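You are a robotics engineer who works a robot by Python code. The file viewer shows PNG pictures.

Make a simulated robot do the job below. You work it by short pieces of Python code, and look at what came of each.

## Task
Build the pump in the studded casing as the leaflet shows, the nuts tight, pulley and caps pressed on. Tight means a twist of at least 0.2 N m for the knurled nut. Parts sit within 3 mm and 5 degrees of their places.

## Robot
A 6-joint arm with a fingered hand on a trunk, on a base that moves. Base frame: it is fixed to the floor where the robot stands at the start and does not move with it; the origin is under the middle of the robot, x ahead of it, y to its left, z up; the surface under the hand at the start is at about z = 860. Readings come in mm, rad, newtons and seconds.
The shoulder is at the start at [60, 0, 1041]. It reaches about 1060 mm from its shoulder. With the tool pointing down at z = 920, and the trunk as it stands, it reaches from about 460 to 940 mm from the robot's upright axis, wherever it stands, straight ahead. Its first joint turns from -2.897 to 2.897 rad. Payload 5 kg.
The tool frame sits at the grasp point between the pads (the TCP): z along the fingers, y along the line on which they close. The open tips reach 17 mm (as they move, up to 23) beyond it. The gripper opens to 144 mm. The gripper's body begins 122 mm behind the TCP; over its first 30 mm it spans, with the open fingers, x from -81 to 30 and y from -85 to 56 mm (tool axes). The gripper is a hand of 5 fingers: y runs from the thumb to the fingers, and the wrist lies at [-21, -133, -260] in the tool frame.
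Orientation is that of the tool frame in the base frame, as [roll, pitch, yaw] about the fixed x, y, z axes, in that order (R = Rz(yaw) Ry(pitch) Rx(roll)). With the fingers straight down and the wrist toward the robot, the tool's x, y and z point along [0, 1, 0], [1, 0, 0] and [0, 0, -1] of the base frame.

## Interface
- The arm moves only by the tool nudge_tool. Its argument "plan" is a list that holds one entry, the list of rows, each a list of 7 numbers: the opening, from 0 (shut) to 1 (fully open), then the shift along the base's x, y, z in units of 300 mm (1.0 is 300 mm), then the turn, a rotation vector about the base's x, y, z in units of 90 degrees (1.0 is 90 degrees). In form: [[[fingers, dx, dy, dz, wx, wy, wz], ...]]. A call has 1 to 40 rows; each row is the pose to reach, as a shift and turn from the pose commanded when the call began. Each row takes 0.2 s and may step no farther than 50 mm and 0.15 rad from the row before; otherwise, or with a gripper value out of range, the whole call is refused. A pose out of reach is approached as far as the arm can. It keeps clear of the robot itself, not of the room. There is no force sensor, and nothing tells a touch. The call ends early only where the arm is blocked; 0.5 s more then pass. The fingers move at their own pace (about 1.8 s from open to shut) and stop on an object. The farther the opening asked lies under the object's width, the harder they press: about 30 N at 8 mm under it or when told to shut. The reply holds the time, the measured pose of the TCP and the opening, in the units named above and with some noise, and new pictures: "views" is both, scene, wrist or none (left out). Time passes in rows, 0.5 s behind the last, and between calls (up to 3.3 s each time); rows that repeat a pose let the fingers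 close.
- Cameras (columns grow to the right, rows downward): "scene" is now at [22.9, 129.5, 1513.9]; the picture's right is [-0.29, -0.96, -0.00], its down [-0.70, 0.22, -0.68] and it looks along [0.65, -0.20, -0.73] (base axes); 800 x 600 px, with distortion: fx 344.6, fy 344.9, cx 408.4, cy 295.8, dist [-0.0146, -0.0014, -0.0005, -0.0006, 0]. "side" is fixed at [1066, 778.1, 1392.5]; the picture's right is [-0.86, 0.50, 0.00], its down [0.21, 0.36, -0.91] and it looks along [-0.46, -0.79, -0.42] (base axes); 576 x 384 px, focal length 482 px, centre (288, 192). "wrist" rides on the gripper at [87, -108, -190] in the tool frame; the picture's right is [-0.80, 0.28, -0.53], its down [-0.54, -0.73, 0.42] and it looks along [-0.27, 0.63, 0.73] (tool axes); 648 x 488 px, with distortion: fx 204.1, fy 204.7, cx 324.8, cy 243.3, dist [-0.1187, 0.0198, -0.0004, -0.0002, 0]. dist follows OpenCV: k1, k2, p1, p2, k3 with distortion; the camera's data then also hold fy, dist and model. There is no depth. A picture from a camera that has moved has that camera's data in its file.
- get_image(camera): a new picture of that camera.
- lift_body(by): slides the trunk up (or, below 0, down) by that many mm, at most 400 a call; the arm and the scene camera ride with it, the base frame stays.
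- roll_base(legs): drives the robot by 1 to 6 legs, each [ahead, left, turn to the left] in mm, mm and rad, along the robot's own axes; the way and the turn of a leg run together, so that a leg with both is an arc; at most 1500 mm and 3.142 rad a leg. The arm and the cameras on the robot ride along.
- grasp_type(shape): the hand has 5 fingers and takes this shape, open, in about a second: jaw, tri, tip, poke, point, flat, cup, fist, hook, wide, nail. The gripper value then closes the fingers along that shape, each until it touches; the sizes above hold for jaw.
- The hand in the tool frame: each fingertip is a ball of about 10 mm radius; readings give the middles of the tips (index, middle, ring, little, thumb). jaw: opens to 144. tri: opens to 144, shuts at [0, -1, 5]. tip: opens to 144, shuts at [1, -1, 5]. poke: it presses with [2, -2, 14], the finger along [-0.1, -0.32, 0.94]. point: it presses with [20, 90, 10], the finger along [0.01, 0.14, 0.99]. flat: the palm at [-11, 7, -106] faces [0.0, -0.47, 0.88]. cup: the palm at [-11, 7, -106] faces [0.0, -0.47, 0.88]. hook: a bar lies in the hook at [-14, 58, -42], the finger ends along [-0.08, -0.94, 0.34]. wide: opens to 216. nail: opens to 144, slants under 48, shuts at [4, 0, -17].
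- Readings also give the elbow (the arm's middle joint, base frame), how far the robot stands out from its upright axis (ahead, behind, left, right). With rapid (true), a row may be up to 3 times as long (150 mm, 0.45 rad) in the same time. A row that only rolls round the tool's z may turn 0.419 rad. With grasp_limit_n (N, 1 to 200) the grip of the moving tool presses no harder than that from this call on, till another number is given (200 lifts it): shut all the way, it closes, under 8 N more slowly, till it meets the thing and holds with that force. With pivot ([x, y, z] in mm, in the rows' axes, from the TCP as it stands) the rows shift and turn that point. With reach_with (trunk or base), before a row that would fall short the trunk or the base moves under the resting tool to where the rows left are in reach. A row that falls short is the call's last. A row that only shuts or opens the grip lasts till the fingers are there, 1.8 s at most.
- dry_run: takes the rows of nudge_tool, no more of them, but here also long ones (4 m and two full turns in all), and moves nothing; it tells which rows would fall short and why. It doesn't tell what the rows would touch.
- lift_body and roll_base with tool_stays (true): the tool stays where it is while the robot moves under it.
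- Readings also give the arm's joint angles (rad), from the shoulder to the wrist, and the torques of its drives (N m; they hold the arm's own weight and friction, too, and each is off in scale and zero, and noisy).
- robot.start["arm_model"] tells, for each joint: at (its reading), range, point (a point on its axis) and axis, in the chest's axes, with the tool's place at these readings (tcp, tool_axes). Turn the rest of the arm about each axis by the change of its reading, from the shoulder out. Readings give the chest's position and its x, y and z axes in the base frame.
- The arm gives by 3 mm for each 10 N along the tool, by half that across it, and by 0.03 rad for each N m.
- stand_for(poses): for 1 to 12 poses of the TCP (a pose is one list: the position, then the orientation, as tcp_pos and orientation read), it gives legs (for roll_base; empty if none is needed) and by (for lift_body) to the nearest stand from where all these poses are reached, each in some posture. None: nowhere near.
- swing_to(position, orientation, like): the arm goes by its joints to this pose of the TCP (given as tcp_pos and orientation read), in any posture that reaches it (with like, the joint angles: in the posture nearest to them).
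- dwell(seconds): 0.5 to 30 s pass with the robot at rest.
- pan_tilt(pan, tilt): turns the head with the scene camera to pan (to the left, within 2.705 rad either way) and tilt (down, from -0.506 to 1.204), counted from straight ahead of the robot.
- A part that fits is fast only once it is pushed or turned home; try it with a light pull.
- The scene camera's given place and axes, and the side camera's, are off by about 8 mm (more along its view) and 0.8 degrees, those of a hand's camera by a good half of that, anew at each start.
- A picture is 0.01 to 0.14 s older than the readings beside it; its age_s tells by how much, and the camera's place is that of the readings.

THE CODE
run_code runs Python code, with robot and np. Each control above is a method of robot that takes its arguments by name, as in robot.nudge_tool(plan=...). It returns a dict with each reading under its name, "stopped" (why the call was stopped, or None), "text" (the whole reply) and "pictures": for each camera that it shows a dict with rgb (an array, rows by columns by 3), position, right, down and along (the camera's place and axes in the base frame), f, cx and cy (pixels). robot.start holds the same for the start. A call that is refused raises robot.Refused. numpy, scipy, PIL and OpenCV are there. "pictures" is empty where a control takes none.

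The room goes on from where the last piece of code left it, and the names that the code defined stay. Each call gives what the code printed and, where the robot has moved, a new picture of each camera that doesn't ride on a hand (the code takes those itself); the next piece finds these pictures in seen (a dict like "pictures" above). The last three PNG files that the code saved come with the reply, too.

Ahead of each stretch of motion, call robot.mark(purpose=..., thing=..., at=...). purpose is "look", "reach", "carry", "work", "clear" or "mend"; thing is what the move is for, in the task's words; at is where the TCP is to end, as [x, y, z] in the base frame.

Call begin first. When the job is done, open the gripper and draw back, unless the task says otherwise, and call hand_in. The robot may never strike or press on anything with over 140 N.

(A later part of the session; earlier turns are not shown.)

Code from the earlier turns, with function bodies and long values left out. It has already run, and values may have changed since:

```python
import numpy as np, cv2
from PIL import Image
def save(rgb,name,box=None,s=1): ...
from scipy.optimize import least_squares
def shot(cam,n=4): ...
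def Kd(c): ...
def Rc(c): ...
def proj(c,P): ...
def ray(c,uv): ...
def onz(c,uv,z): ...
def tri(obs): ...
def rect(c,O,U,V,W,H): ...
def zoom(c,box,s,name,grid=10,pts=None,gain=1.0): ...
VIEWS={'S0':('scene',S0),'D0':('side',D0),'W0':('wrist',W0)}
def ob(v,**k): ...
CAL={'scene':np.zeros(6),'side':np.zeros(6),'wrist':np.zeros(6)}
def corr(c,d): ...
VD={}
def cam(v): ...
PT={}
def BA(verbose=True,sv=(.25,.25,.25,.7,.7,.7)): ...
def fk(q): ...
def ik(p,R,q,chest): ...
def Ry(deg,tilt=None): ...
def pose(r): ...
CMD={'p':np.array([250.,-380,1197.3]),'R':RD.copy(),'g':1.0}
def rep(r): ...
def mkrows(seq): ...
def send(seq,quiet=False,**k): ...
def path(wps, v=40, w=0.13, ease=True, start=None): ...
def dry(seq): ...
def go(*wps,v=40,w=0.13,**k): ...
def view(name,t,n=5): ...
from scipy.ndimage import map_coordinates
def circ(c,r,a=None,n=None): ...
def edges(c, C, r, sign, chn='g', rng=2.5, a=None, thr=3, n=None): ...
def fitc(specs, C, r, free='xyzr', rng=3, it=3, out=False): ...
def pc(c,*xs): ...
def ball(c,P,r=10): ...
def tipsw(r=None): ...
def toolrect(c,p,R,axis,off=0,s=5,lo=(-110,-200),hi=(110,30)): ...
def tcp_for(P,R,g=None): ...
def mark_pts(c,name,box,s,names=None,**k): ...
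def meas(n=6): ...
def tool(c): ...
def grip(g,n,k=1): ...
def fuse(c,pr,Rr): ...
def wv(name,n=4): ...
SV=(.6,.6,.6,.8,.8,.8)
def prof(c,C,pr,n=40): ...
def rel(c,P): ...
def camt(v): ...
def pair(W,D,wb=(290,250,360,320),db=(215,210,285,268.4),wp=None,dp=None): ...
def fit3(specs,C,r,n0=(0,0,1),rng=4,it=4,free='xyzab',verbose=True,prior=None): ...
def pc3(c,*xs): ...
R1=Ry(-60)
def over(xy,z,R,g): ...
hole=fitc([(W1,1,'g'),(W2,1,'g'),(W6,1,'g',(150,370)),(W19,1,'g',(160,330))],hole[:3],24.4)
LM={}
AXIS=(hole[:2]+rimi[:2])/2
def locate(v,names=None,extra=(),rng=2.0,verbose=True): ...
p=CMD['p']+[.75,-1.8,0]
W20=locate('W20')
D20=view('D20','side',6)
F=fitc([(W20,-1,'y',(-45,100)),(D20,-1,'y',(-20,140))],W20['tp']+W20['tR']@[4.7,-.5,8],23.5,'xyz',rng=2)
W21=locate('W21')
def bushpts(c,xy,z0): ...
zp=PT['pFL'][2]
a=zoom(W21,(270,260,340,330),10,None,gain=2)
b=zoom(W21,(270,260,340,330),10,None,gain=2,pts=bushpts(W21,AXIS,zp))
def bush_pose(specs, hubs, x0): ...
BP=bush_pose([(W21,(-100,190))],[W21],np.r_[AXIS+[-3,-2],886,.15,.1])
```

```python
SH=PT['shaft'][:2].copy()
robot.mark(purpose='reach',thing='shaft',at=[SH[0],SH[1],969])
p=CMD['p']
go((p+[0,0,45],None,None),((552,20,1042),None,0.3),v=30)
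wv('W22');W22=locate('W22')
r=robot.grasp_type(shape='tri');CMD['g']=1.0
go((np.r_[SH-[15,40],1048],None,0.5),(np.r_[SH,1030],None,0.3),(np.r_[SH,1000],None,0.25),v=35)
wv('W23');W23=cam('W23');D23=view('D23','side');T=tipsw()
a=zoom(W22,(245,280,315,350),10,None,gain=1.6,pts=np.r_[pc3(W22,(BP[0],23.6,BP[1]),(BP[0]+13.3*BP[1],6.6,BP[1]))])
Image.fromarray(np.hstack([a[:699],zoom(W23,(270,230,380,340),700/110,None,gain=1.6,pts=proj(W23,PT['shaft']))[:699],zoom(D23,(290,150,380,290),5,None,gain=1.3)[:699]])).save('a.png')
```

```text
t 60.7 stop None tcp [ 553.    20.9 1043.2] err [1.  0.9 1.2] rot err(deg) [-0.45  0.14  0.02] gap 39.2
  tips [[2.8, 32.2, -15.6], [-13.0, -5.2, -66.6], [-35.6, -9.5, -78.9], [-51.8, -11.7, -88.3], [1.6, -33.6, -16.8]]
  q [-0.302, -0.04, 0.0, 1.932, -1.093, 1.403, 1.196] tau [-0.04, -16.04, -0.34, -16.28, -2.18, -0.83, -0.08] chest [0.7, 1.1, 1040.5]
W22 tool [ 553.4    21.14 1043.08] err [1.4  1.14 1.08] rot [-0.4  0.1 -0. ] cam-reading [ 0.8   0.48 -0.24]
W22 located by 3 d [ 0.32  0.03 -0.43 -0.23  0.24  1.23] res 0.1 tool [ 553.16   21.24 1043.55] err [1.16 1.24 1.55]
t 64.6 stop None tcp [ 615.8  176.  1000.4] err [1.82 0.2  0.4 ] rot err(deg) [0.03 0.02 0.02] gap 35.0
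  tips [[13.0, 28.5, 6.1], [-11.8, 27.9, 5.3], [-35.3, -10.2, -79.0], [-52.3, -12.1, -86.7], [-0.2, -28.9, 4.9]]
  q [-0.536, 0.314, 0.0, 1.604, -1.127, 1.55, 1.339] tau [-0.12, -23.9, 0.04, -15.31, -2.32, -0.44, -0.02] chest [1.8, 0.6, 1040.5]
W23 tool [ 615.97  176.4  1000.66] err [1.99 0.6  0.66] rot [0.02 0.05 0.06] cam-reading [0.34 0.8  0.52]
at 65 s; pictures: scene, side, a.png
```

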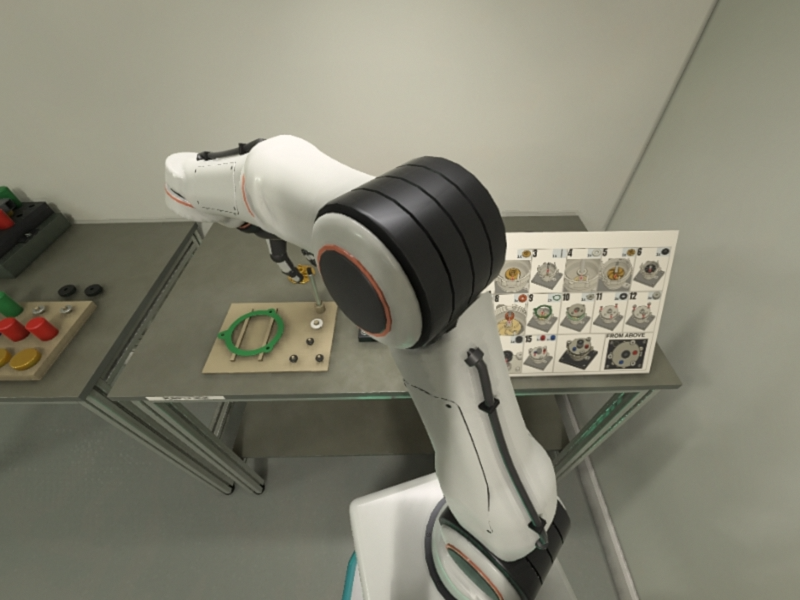

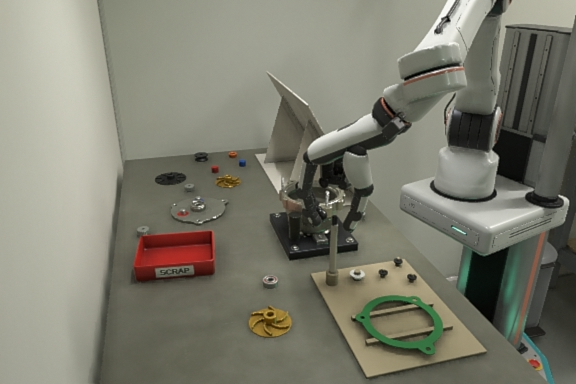

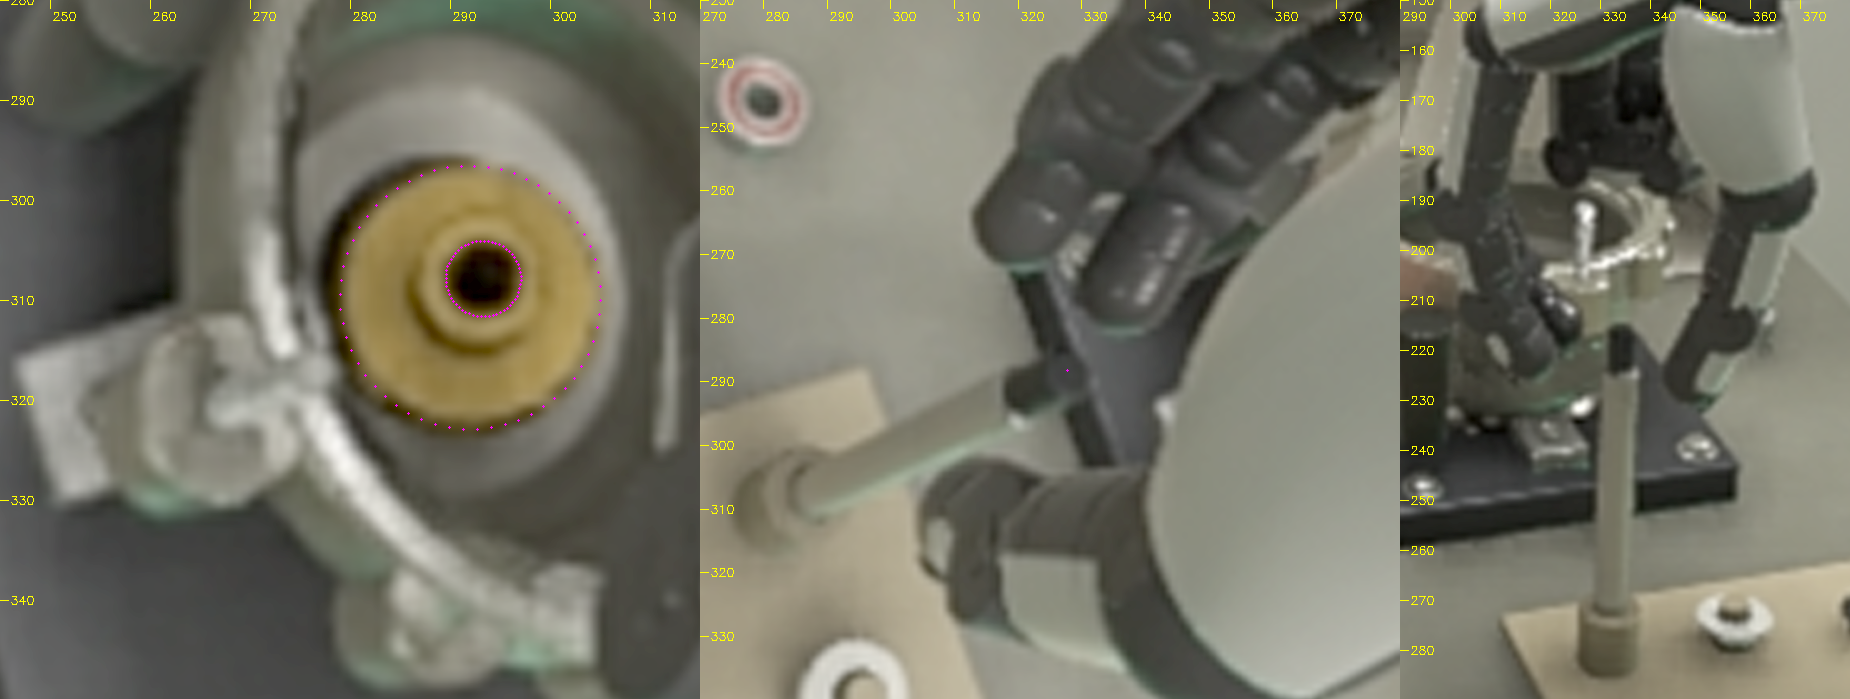

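```python
x=fitc([(W23,1,'g')],PT['bear'],6.5,'xyr',rng=3);print(x[:3]-PT['bear'])
e=rel(W23,PT['shaft']);print(e)
p=CMD['p']+R1@np.array([e[0]-0.6,e[1]-4,0]);p[2]=969
go((p,R1,0.2),v=14,quiet=True)
grip(0,18,2)
wv('W24');W24=cam('W24');D24=view('D24','side')
Image.fromarray(np.hstack([zoom(W24,(270,240,380,330),700/90,None,gain=1.6)[:699],zoom(D24,(290,180,380,290),700/110,None,gain=1.3)[:699]])).save('a.png')
```

```text
circle [711.72 116.8  870.79   5.55] n [90] res 0.09
[0.33 1.28 0.  ]
[-2.03 -0.48 -2.89]
t 68.0 stop None tcp [609.4 178.5 969. ] err [-0.06  0.13  0.  ] rot err(deg) [-0.09  0.08  0.02] gap 0.8
  tips [[13.4, 7.7, 6.0], [-11.8, 8.9, 6.1], [-35.0, -8.5, -88.0], [-50.9, -9.6, -95.8], [1.5, -9.9, 2.8]]
  q [-0.546, 0.333, 0.0, 1.66, -1.115, 1.485, 1.421] tau [-0.32, -24.32, 0.09, -15.05, -2.19, -0.35, 0.02] chest [1.9, 0.6, 1040.5]
W24 tool [609.93 178.77 968.63] err [ 0.46  0.41 -0.37] rot [-0.09  0.1   0.01] cam-reading [ 1.05  0.55 -0.75]
at 68 s; pictures: scene, side, a.png
```

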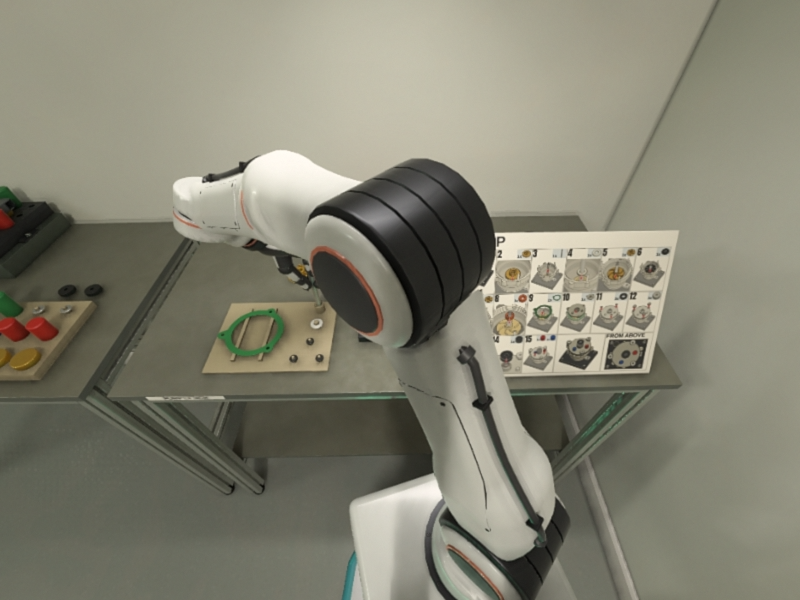

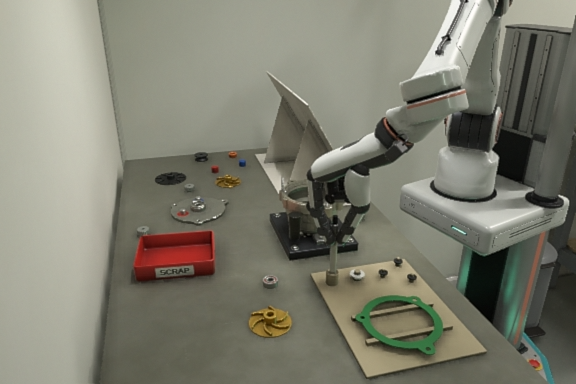

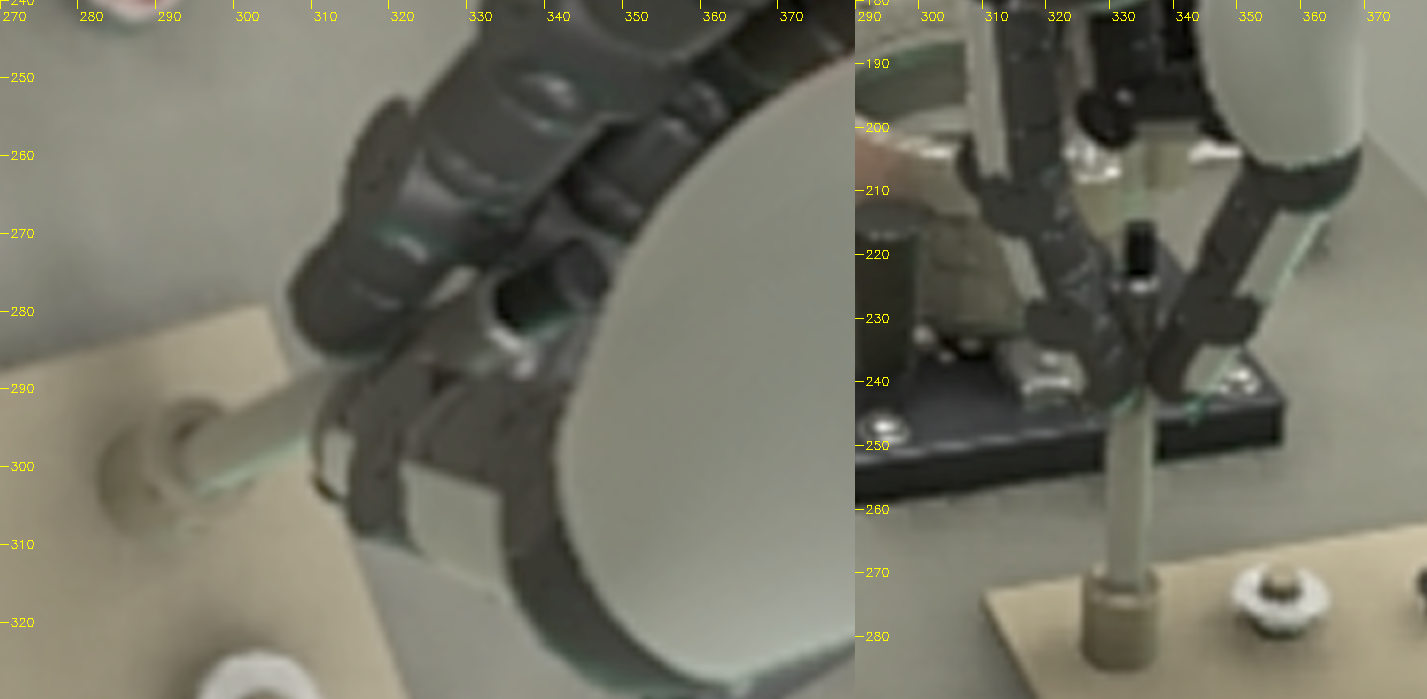

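```python
robot.mark(purpose='carry',thing='shaft',at=[540,0,1000])
p0=CMD['p'].copy()
send([(p0+[0,0,4],R1,0),(p0+[0,0,12],R1,0)])
wv('W25');W25=cam('W25');D25=view('D25','side')
Image.fromarray(np.hstack([zoom(W25,(270,240,380,330),700/90,None,gain=1.6)[:699],zoom(D25,(290,180,380,290),700/110,None,gain=1.3)[:699]])).save('b.png')
```

```text
t 68.9 stop None tcp [610.2 177.4 981.1] err [ 0.74 -0.97  0.1 ] rot err(deg) [-0.09  0.08  0.02] gap 0.1
  tips [[12.5, 6.5, 5.1], [-12.7, 8.1, 4.9], [-35.5, -6.1, -92.9], [-52.0, -7.9, -99.7], [1.0, -9.4, 3.3]]
  q [-0.545, 0.323, 0.0, 1.644, -1.121, 1.51, 1.393] tau [-0.12, -24.97, 0.12, -15.45, -2.33, -0.34, 0.0] chest [1.9, 0.6, 1040.4]
W25 tool [610.56 177.91 980.73] err [ 1.1  -0.46 -0.27] rot [-0.05  0.09  0.01] cam-reading [ 0.73  1.01 -0.75]
at 69 s; pictures: scene, side, b.png
```

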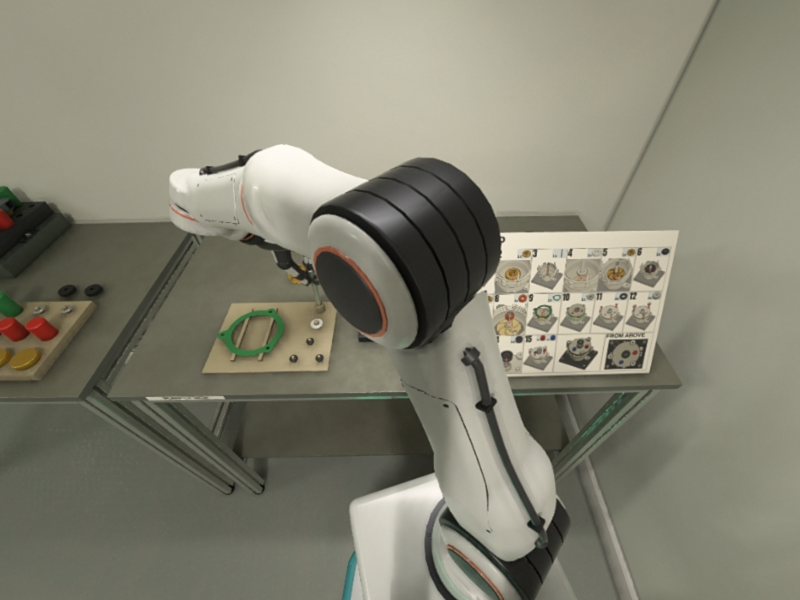

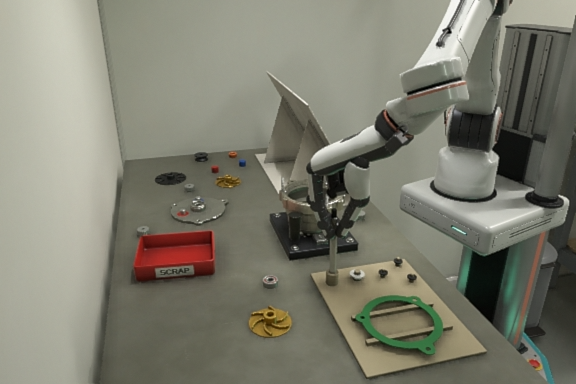

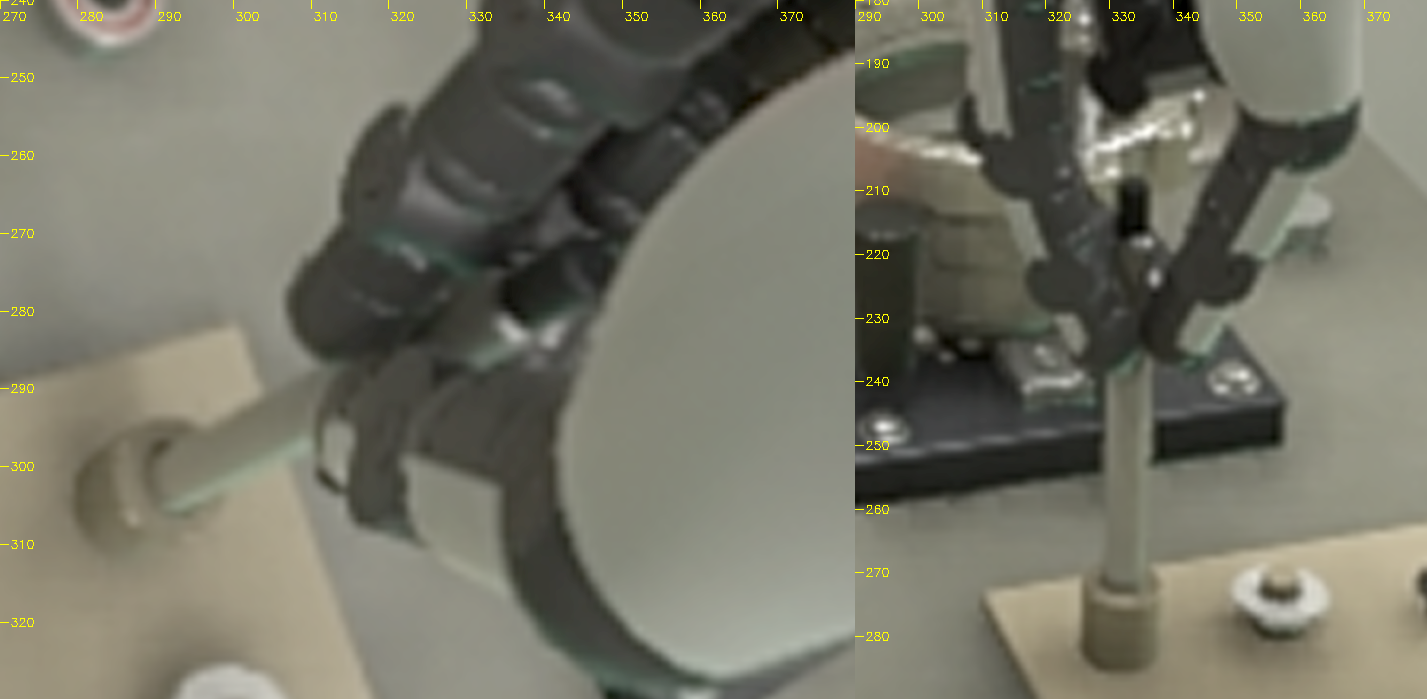

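```python
robot.mark(purpose='mend',thing='shaft',at=[612,177,969])
send([(p0+[0,0,5],R1,0),(p0+[0,0,0],R1,0),(p0+[0,0,-3],R1,0.02),(p0+[0,0,-6],R1,0.06),(p0+[0,0,-8],R1,0.12),(p0+[0,0,-8],R1,0.2)])
wv('W26');W26=cam('W26');D26=view('D26','side')
Image.fromarray(np.hstack([zoom(W26,(270,240,380,330),700/90,None,gain=1.6)[:699],zoom(D26,(290,180,380,290),700/110,None,gain=1.3,pts=proj(D26,np.array([PT['shaft'],PT['bBR'],PT['wpeg']])))[:699]])).save('a.png')
```

```text
t 70.7 stop None tcp [610.2 179.4 963.1] err [0.74 1.03 2.1 ] rot err(deg) [-0.03  0.12  0.02] gap 29.3
  tips [[13.0, 24.2, 4.8], [-11.9, 24.0, 4.4], [-35.7, -10.9, -78.3], [-50.6, -11.8, -87.9], [0.4, -24.9, 3.8]]
  q [-0.546, 0.339, 0.0, 1.669, -1.112, 1.47, 1.436] tau [-0.64, -24.31, -0.11, -14.95, -2.22, -0.23, 0.0] chest [1.8, 0.6, 1040.4]
W26 tool [610.35 179.08 962.21] err [0.88 0.71 1.21] rot [-0.03  0.12  0.  ] cam-reading [ 0.29 -0.65 -1.79]
at 71 s; pictures: scene, side, a.png
```

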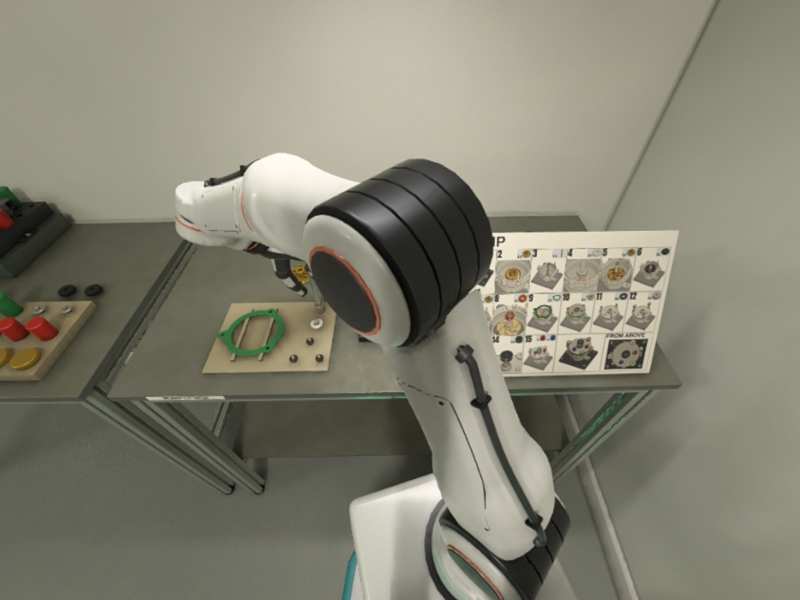

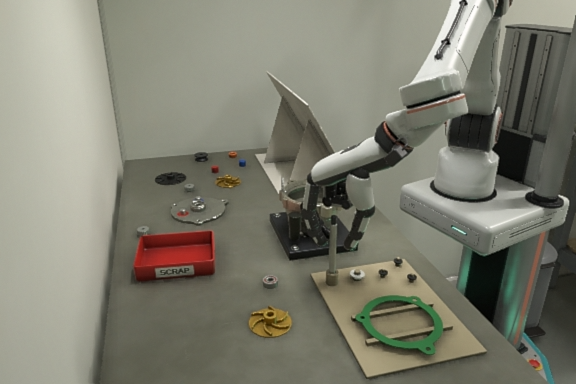

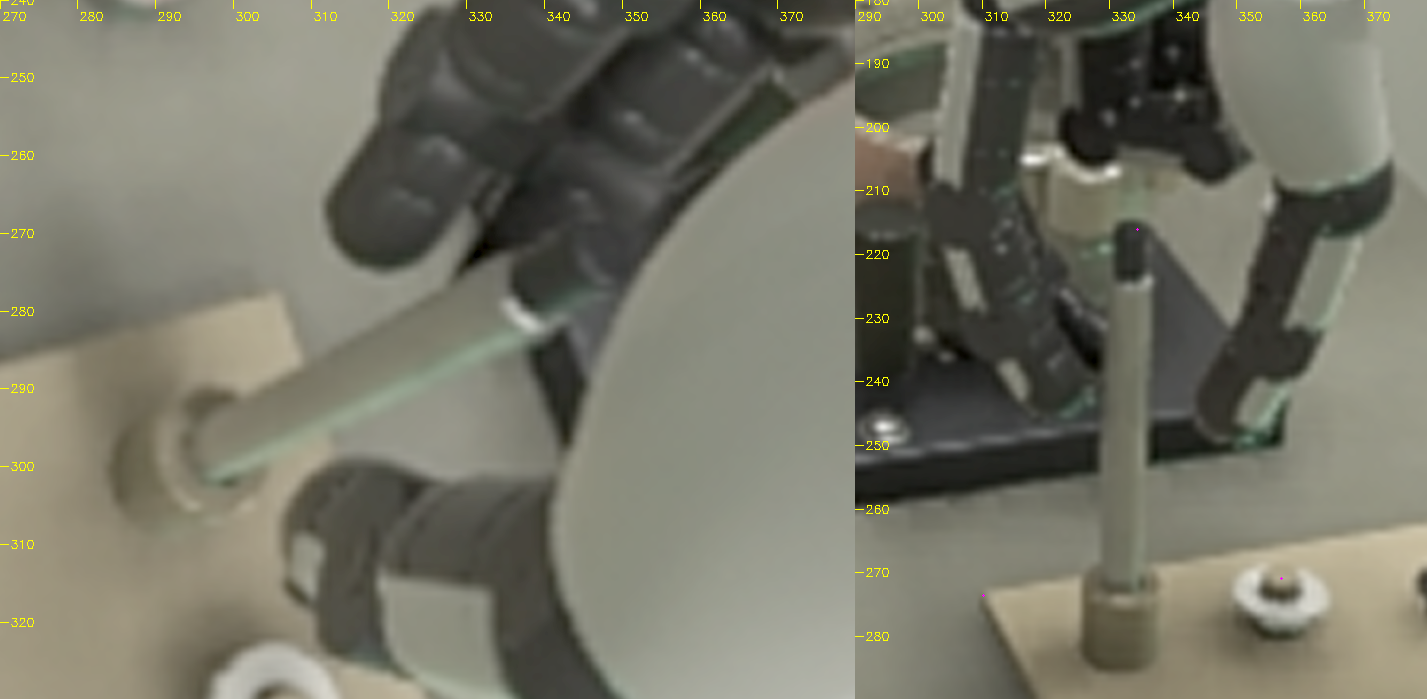

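```python
robot.mark(purpose='carry',thing='shaft',at=[535,-10,1000])
grip(0.012,18,3)
p0=CMD['p'].copy()
send([(p0+[0,0,4],R1,.012),(p0+[0,0,12],R1,.012),(p0+[0,0,22],R1,.012),(p0+[0,0,30],R1,.012)])
wv('W27');W27=cam('W27');D27=view('D27','side')
Image.fromarray(np.hstack([zoom(W27,(270,240,380,330),700/90,None,gain=1.6)[:699],zoom(D27,(290,180,380,290),700/110,None,gain=1.3)[:699]])).save('b.png')
```

```text
t 72.9 stop None tcp [610.3 179.3 962.8] err [0.84 0.93 1.8 ] rot err(deg) [-0.03 -0.02  0.02] gap 0.9
  tips [[12.6, 11.9, 5.7], [-13.4, 8.7, 4.2], [-35.4, -8.7, -87.2], [-50.9, -9.4, -95.2], [-0.1, -8.3, 3.6]]
  q [-0.548, 0.339, 0.0, 1.67, -1.114, 1.47, 1.438] tau [-0.42, -25.02, -0.09, -15.13, -2.2, -0.28, 0.03] chest [1.9, 0.6, 1040.5]
t 74.2 stop None tcp [610.5 179.9 991.2] err [1.04 1.53 0.2 ] rot err(deg) [-0.03  0.12  0.02] gap 0.0
  tips [[11.7, 6.6, 4.1], [-14.1, 3.6, 2.6], [-36.0, -6.1, -93.1], [-52.0, -8.0, -99.9], [0.1, -2.9, 2.3]]
  q [-0.546, 0.314, 0.0, 1.627, -1.124, 1.534, 1.368] tau [-1.04, -25.19, 0.07, -16.35, -2.52, -0.37, 0.01] chest [1.9, 0.7, 1040.4]
W27 tool [610.26 179.83 990.86] err [ 0.8   1.46 -0.14] rot [-0.09  0.14 -0.01] cam-reading [-0.48 -0.15 -0.68]
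at 74 s; pictures: scene, side, b.png
```

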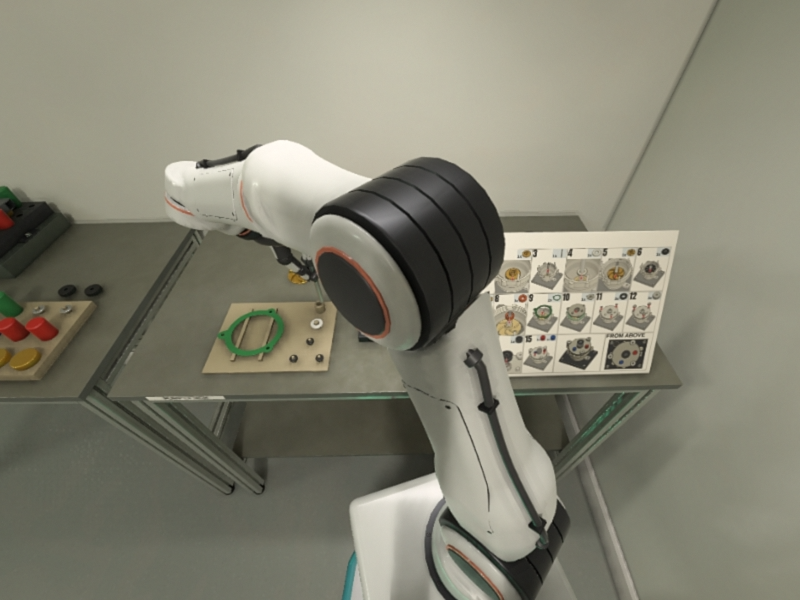

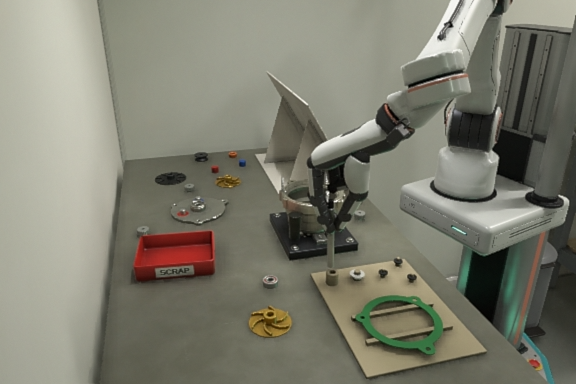

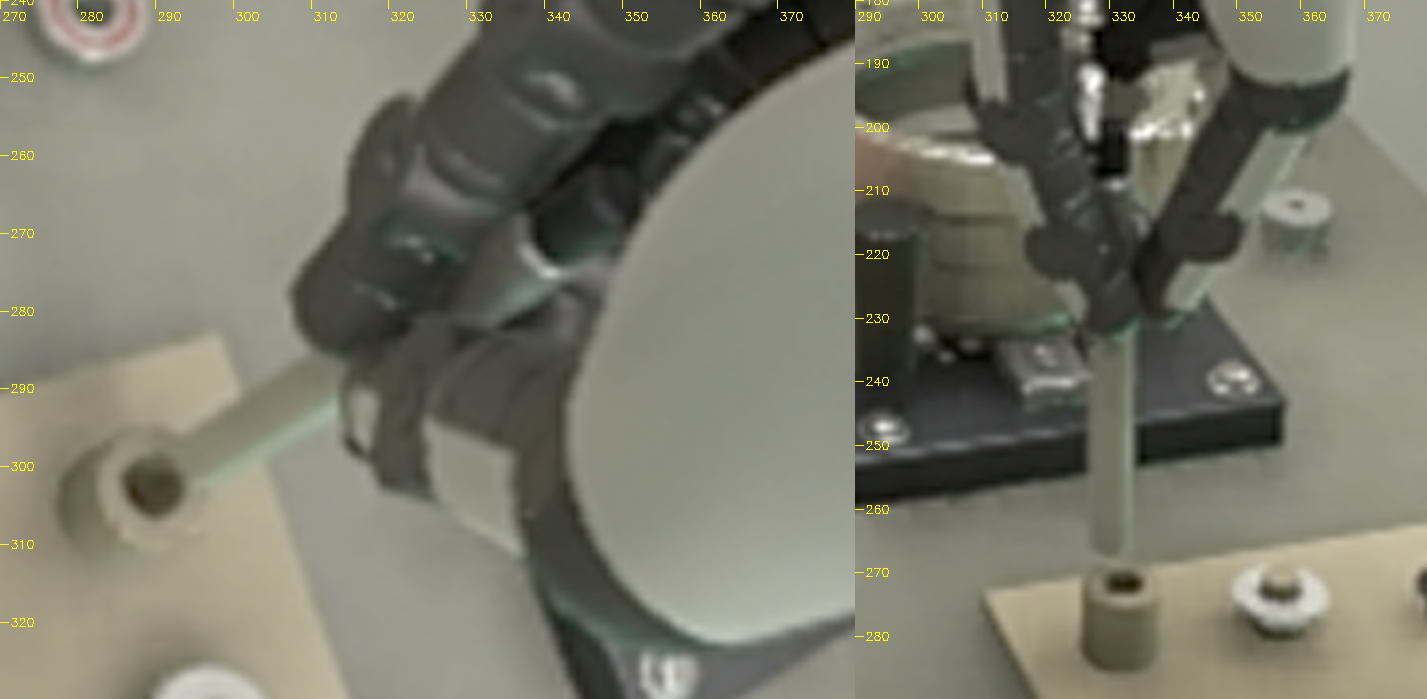

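```python
so=fitc([(W27,1,'g'),(D27,1,'g')],(614,176,886),6.7,'xyz',rng=3)
a=zoom(W27,(275,280,325,320),17.5,None,grid=5,gain=1.2,pts=pc(W27,so));b=zoom(D27,(318,250,346,290),17.5,None,grid=5,gain=1.2,pts=pc(D27,so))
Image.fromarray(np.hstack([a,b])).save('a.png')
```

```text
circle [613.02 176.39 888.06   6.7 ] n [90, 90] res 0.29
at 74 s; pictures: a.png
```

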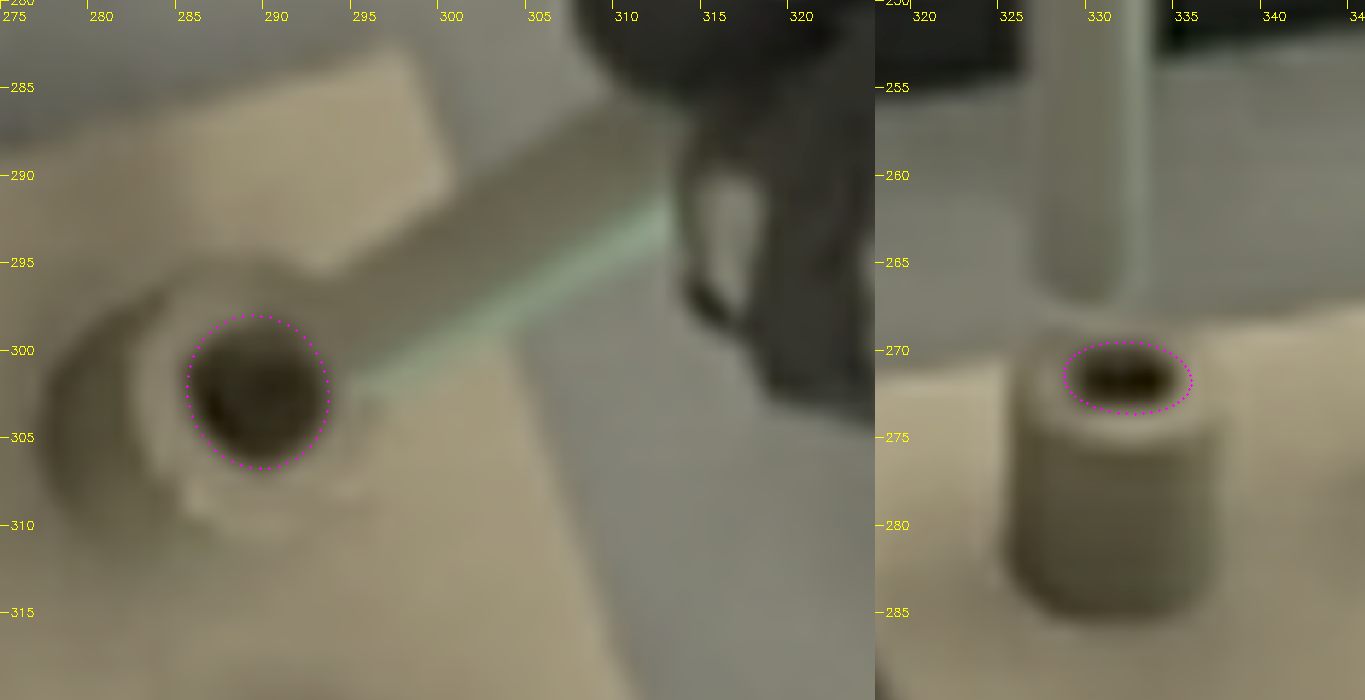

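```python
def cylpts(c,P,n,r,zs,side):
    n=np.array(n,float);Q=P+np.outer((np.array(zs)-P[2])/n[2],n);v=Q-c['position'];s=np.cross(n,v);s/=np.linalg.norm(s,axis=1)[:,None]
    return proj(c,Q+side*r*s),proj(c,Q)
def fitcyl(specs,P,n=(0,0,1),r=6,rng=2.5,free='xyab',verbose=True):
    # specs: (camera, zlo, zhi)
    x=np.r_[P[0],P[1],n[0]/n[2],n[1]/n[2],r];z0=P[2];fi=['xyabr'.index(k) for k in free]
    for it in range(3):
        E=[];rg=rng if it==0 else 1.0
        for c,lo,hi in specs:
            zs=np.arange(lo,hi,1.5)
            for side in (1,-1):
                p,q=cylpts(c,np.r_[x[:2],z0],np.r_[x[2:4],1],x[4],zs,side)
                t=np.gradient(p,axis=0);t/=np.linalg.norm(t,axis=1)[:,None];N=np.c_[t[:,1],-t[:,0]];N*=np.sign(((p-q)*N).sum(1))[:,None]
                s=np.arange(-rg-.6,rg+.61,.1);u=p[:,None]+s[None,:,None]*N[:,None]
                v=np.stack([map_coordinates(c['rgb'][...,k].astype(float),[u[...,1],u[...,0]],order=3) for k in range(3)],-1)
                g=np.linalg.norm(v[:,12:]-v[:,:-12],axis=-1);k=g.argmax(1);ok=(g.max(1)>8)&(k>0)&(k<g.shape[1]-1)
                E.append((c,side,zs[ok],(p+s[6:-6][k][:,None]*N)[ok],N[ok]))
        def f(y):
            z=x.copy();z[fi]=y
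            return np.concatenate([((cylpts(c,np.r_[z[:2],z0],np.r_[z[2:4],1],z[4],zs,sd)[0]-p)*N).sum(1) for c,sd,zs,p,N in E if len(zs)]+[z[2:4]*2])
        s=least_squares(f,x[fi],loss='cauchy',f_scale=.3);x[fi]=s.x
    if verbose: print('axis at',z0,x[:2],'tilt',np.degrees(x[2:4]),'r',round(x[4],2),[len(e[2]) for e in E],'res',round(float(np.median(np.abs(s.fun))),2))
    return np.r_[x[:2],z0],np.r_[x[2:4],1]
def pcyl(c,P,n,lo,hi,r=6): return np.concatenate([cylpts(c,P,n,r,np.arange(lo,hi,3),s)[0] for s in(1,-1)])
Pb,_=tri([(W27,(295.3,299.2)),(D27,(330.1,265.9))]);print(Pb,_)
P,n=fitcyl([(W27,897,945),(D27,900,965)],np.r_[Pb[:2],895])
print(P[:2]-so[:2])
a=zoom(W27,(275,255,360,320),700/65,None,grid=5,gain=1.2,pts=pcyl(W27,P,n,895,1030));b=zoom(D27,(310,190,350,290),7,None,gain=1.2,pts=pcyl(D27,P,n,895,1030))
Image.fromarray(np.hstack([a[:699],b[:699]])).save('b.png')
```

```text
[612.87 169.17 896.03] [array([ 0.1, -0.4]), array([0.3, 0.1])]
axis at 895.0 [612.23 167.68] tilt [ 1.88 -0.48] r 6.0 [32, 19, 36, 38] res 0.11
[-0.79 -8.7 ]
at 74 s; pictures: b.png
```

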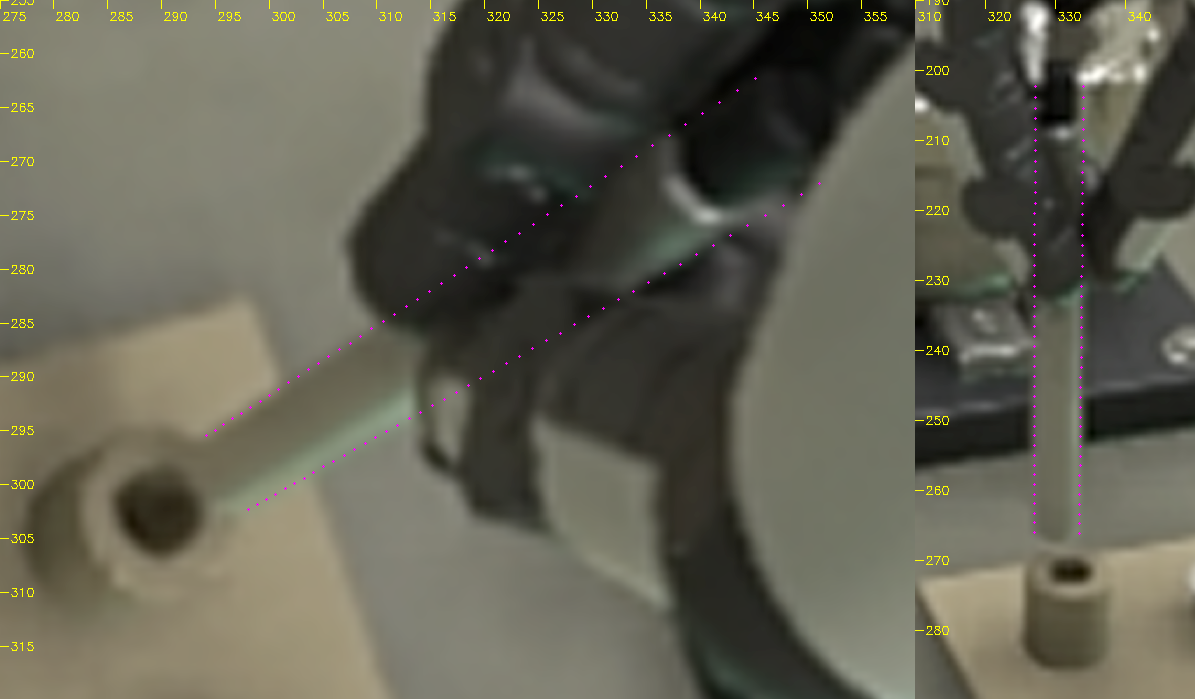

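```python
robot.mark(purpose='mend',thing='shaft',at=[610,186,962])
p=CMD['p']+[0.3,7.8,-4]
send([(CMD['p']+[.2,4,-1],R1,.012),(p,R1,.012)])
wv('W28');W28=cam('W28');D28=view('D28','side')
P,n=fitcyl([(W28,897,945),(D28,897,960)],P+[.3,7.8,0],n)
so2=fitc([(W28,-1,'g',(-60,120))],np.r_[so[:2],865],11,'xy',rng=3);print(fitc([(W27,-1,'g',(-60,120))],np.r_[so[:2],865],11,'xy',rng=3))
a=zoom(W28,(275,280,325,320),17.5,None,grid=5,gain=1.2,pts=np.r_[pc(W28,so),pcyl(W28,P,n,890,940)]);b=zoom(D28,(318,250,346,290),17.5,None,grid=5,gain=1.2,pts=np.r_[pc(D28,so),pcyl(D28,P,n,890,940)])
Image.fromarray(np.hstack([a,b])).save('a.png')
```

```text
t 75.0 stop None tcp [611.  185.9 987.4] err [ 1.24 -0.27  0.4 ] rot err(deg) [-0.09  0.08  0.02] gap 0.0
  tips [[11.9, 6.4, 4.4], [-14.1, 3.6, 2.6], [-36.0, -6.1, -93.1], [-52.0, -8.0, -99.9], [-0.2, -1.4, 2.2]]
  q [-0.557, 0.33, 0.0, 1.616, -1.126, 1.539, 1.377] tau [-0.09, -25.03, -0.46, -15.25, -2.35, -0.53, -0.02] chest [1.9, 0.7, 1040.4]
W28 tool [611.13 186.2  986.47] err [ 1.37  0.03 -0.53] rot [-0.02  0.1  -0.02] cam-reading [ 0.26  0.6  -1.86]
axis at 895.0 [618.21 173.3 ] tilt [-1.09  0.64] r 6.0 [32, 14, 36, 31] res 0.1
circle [611.82 173.7  865.    11.  ] n [32] res 0.13
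circle [611.88 174.22 865.    11.  ] n [24] res 0.1
[611.88 174.22 865.    11.  ]
at 75 s; pictures: scene, side, a.png
```

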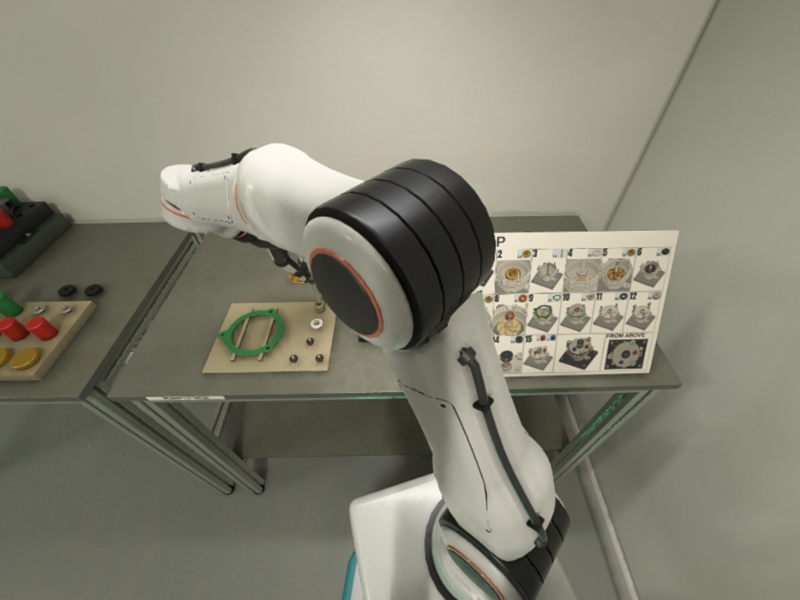

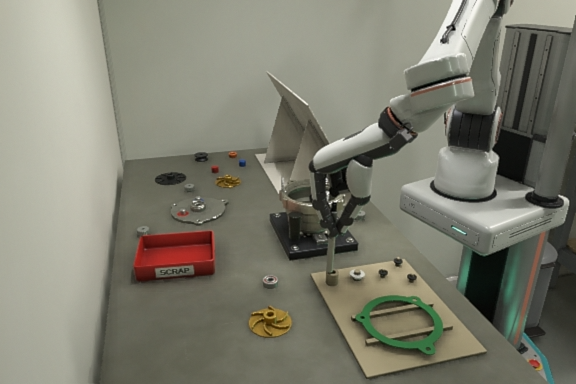

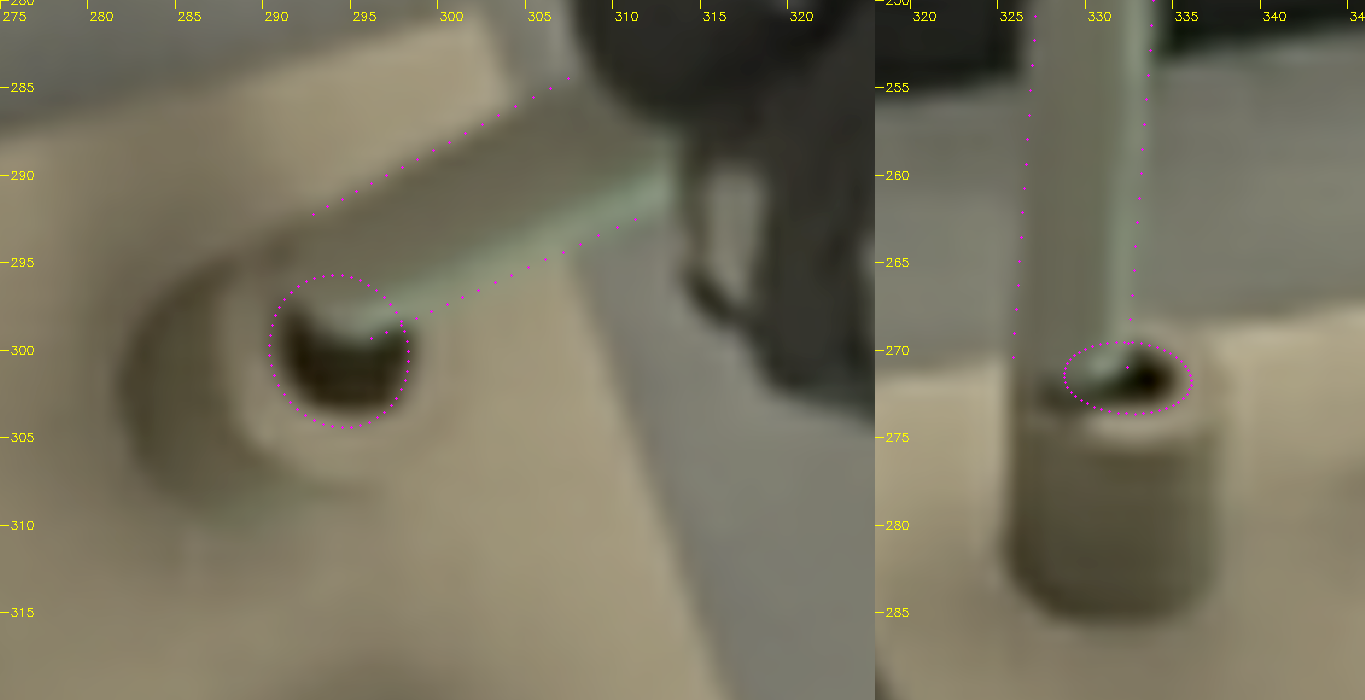

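```python
Pb,e=tri([(W28,(294.6,295.2)),(D28,(329.3,269.6))]);print(Pb,e,onz(W28,(294.6,295.2),890.5),onz(D28,(329.3,269.6),890.5),so)
d=so[:2]-(Pb[:2]+P[:2])/2;print(d)
p=CMD['p']+np.r_[d,0]
send([(CMD['p']+np.r_[d*.6,1],R1,.0),(p+[0,0,.5],R1,.0)],grasp_limit_n=5)
wv('W29');W29=cam('W29');D29=view('D29','side')
P,n=fitcyl([(W29,897,945),(D29,897,960)],P+np.r_[d,0],n)
a=zoom(W29,(275,280,325,320),17.5,None,grid=5,gain=1.2,pts=np.r_[pc(W29,so),pcyl(W29,P,n,890,940)]);b=zoom(D29,(318,250,346,290),17.5,None,grid=5,gain=1.2,pts=np.r_[pc(D29,so),pcyl(D29,P,n,890,940)])
Image.fromarray(np.hstack([a,b])).save('b.png')
```

```text
[619.11 174.56 893.47] [array([-0. ,  0.1]), array([-0., -0.])] [619.   172.91 890.5 ] [616.42 171.07 890.5 ] [613.02 176.39 888.06   6.7 ]
[-5.64  2.46]
t 75.9 stop None tcp [606.2 189.1 987. ] err [ 2.07  0.47 -0.5 ] rot err(deg) [-0.03  0.12  0.02] gap 0.0
  tips [[12.8, 6.7, 5.0], [-12.9, 5.6, 3.8], [-36.0, -6.1, -93.1], [-52.0, -8.0, -99.9], [1.5, -2.0, 1.8]]
  q [-0.565, 0.321, 0.0, 1.628, -1.126, 1.543, 1.384] tau [-0.38, -24.41, 0.17, -16.04, -2.35, -0.34, -0.03] chest [1.9, 0.7, 1040.4]
W29 tool [606.11 189.08 987.26] err [ 1.98  0.45 -0.24] rot [0.01 0.08 0.03] cam-reading [-0.18 -0.04  0.51]
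axis at 895.0 [614.92 175.26] tilt [-1.91  0.53] r 6.0 [28, 9, 40, 22] res 0.11
at 76 s; pictures: scene, side, b.png
```

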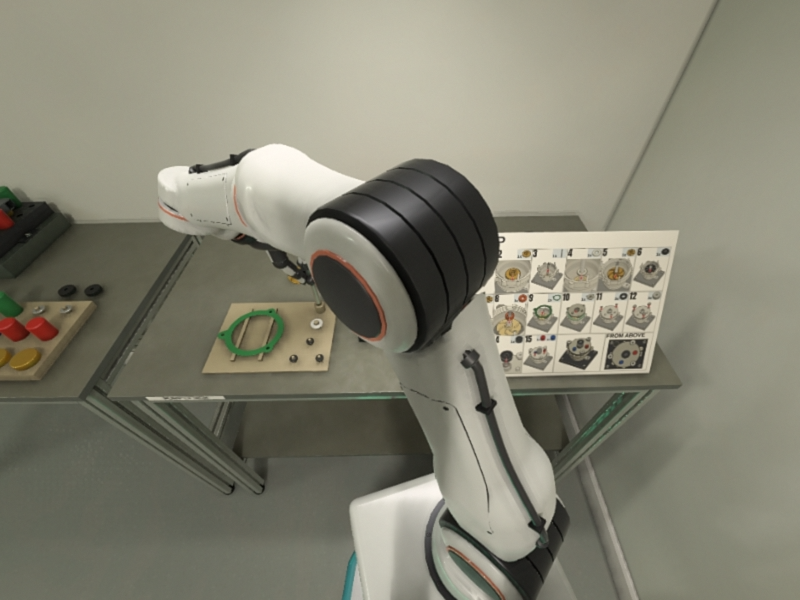

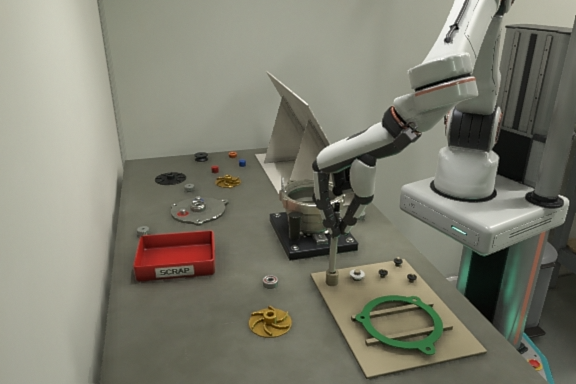

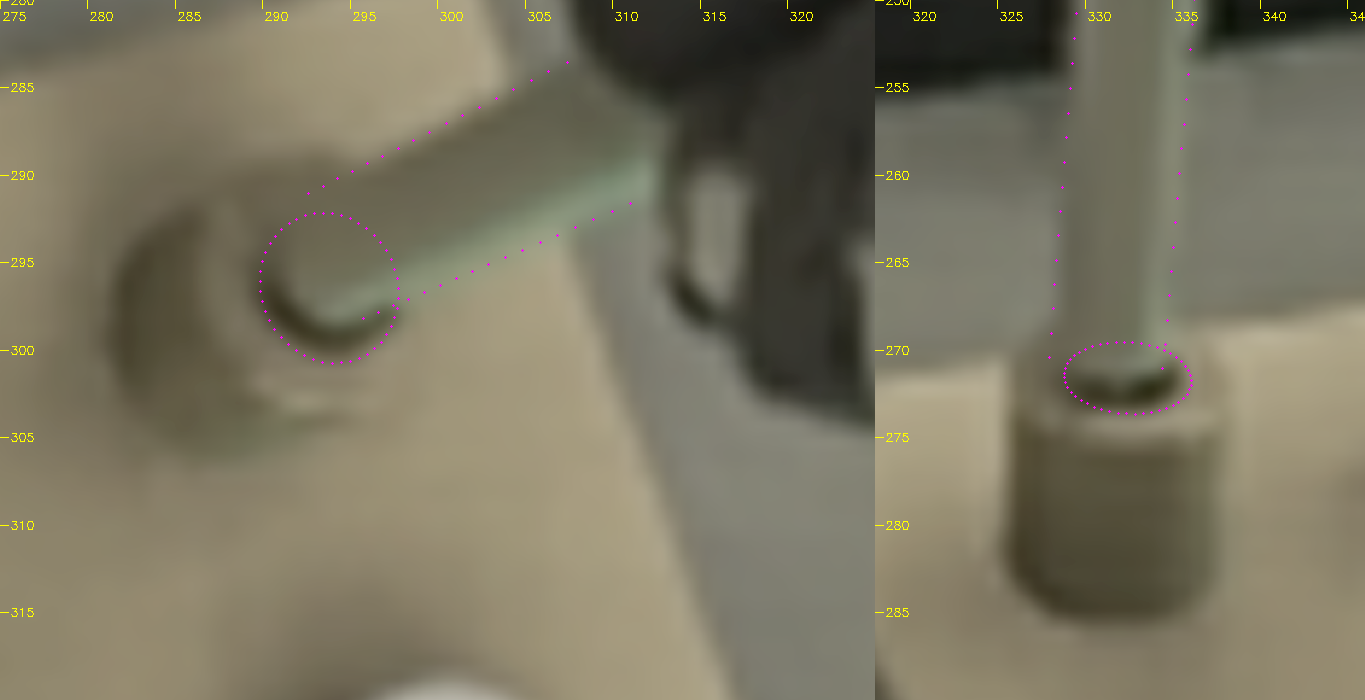

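```python
p=CMD['p']+[-1.1,.7,0]
send([(p+[0,0,-2],R1,0),(p+[0,0,-7],R1,0),(p+[.7,-.2,-15],R1,0),(p+[1.5,-.5,-24],R1,0)])
D30=view('D30','side')
zoom(D30,(290,180,380,290),700/110,'a.png',gain=1.3);
```

```text
t 77.1 stop None tcp [605.4 188.1 963.7] err [ 0.87 -0.73  0.2 ] rot err(deg) [-0.01  0.19 -0.15] gap 0.0
  tips [[12.3, 8.2, 4.6], [-12.9, 5.6, 3.8], [-36.5, -7.3, -91.7], [-52.1, -7.8, -99.2], [1.5, -2.0, 1.8]]
  q [-0.565, 0.342, 0.0, 1.66, -1.115, 1.491, 1.438] tau [-0.58, -25.35, 0.1, -15.25, -2.41, -0.43, 0.09] chest [1.9, 0.7, 1040.5]
at 77 s; pictures: scene, side, a.png
```

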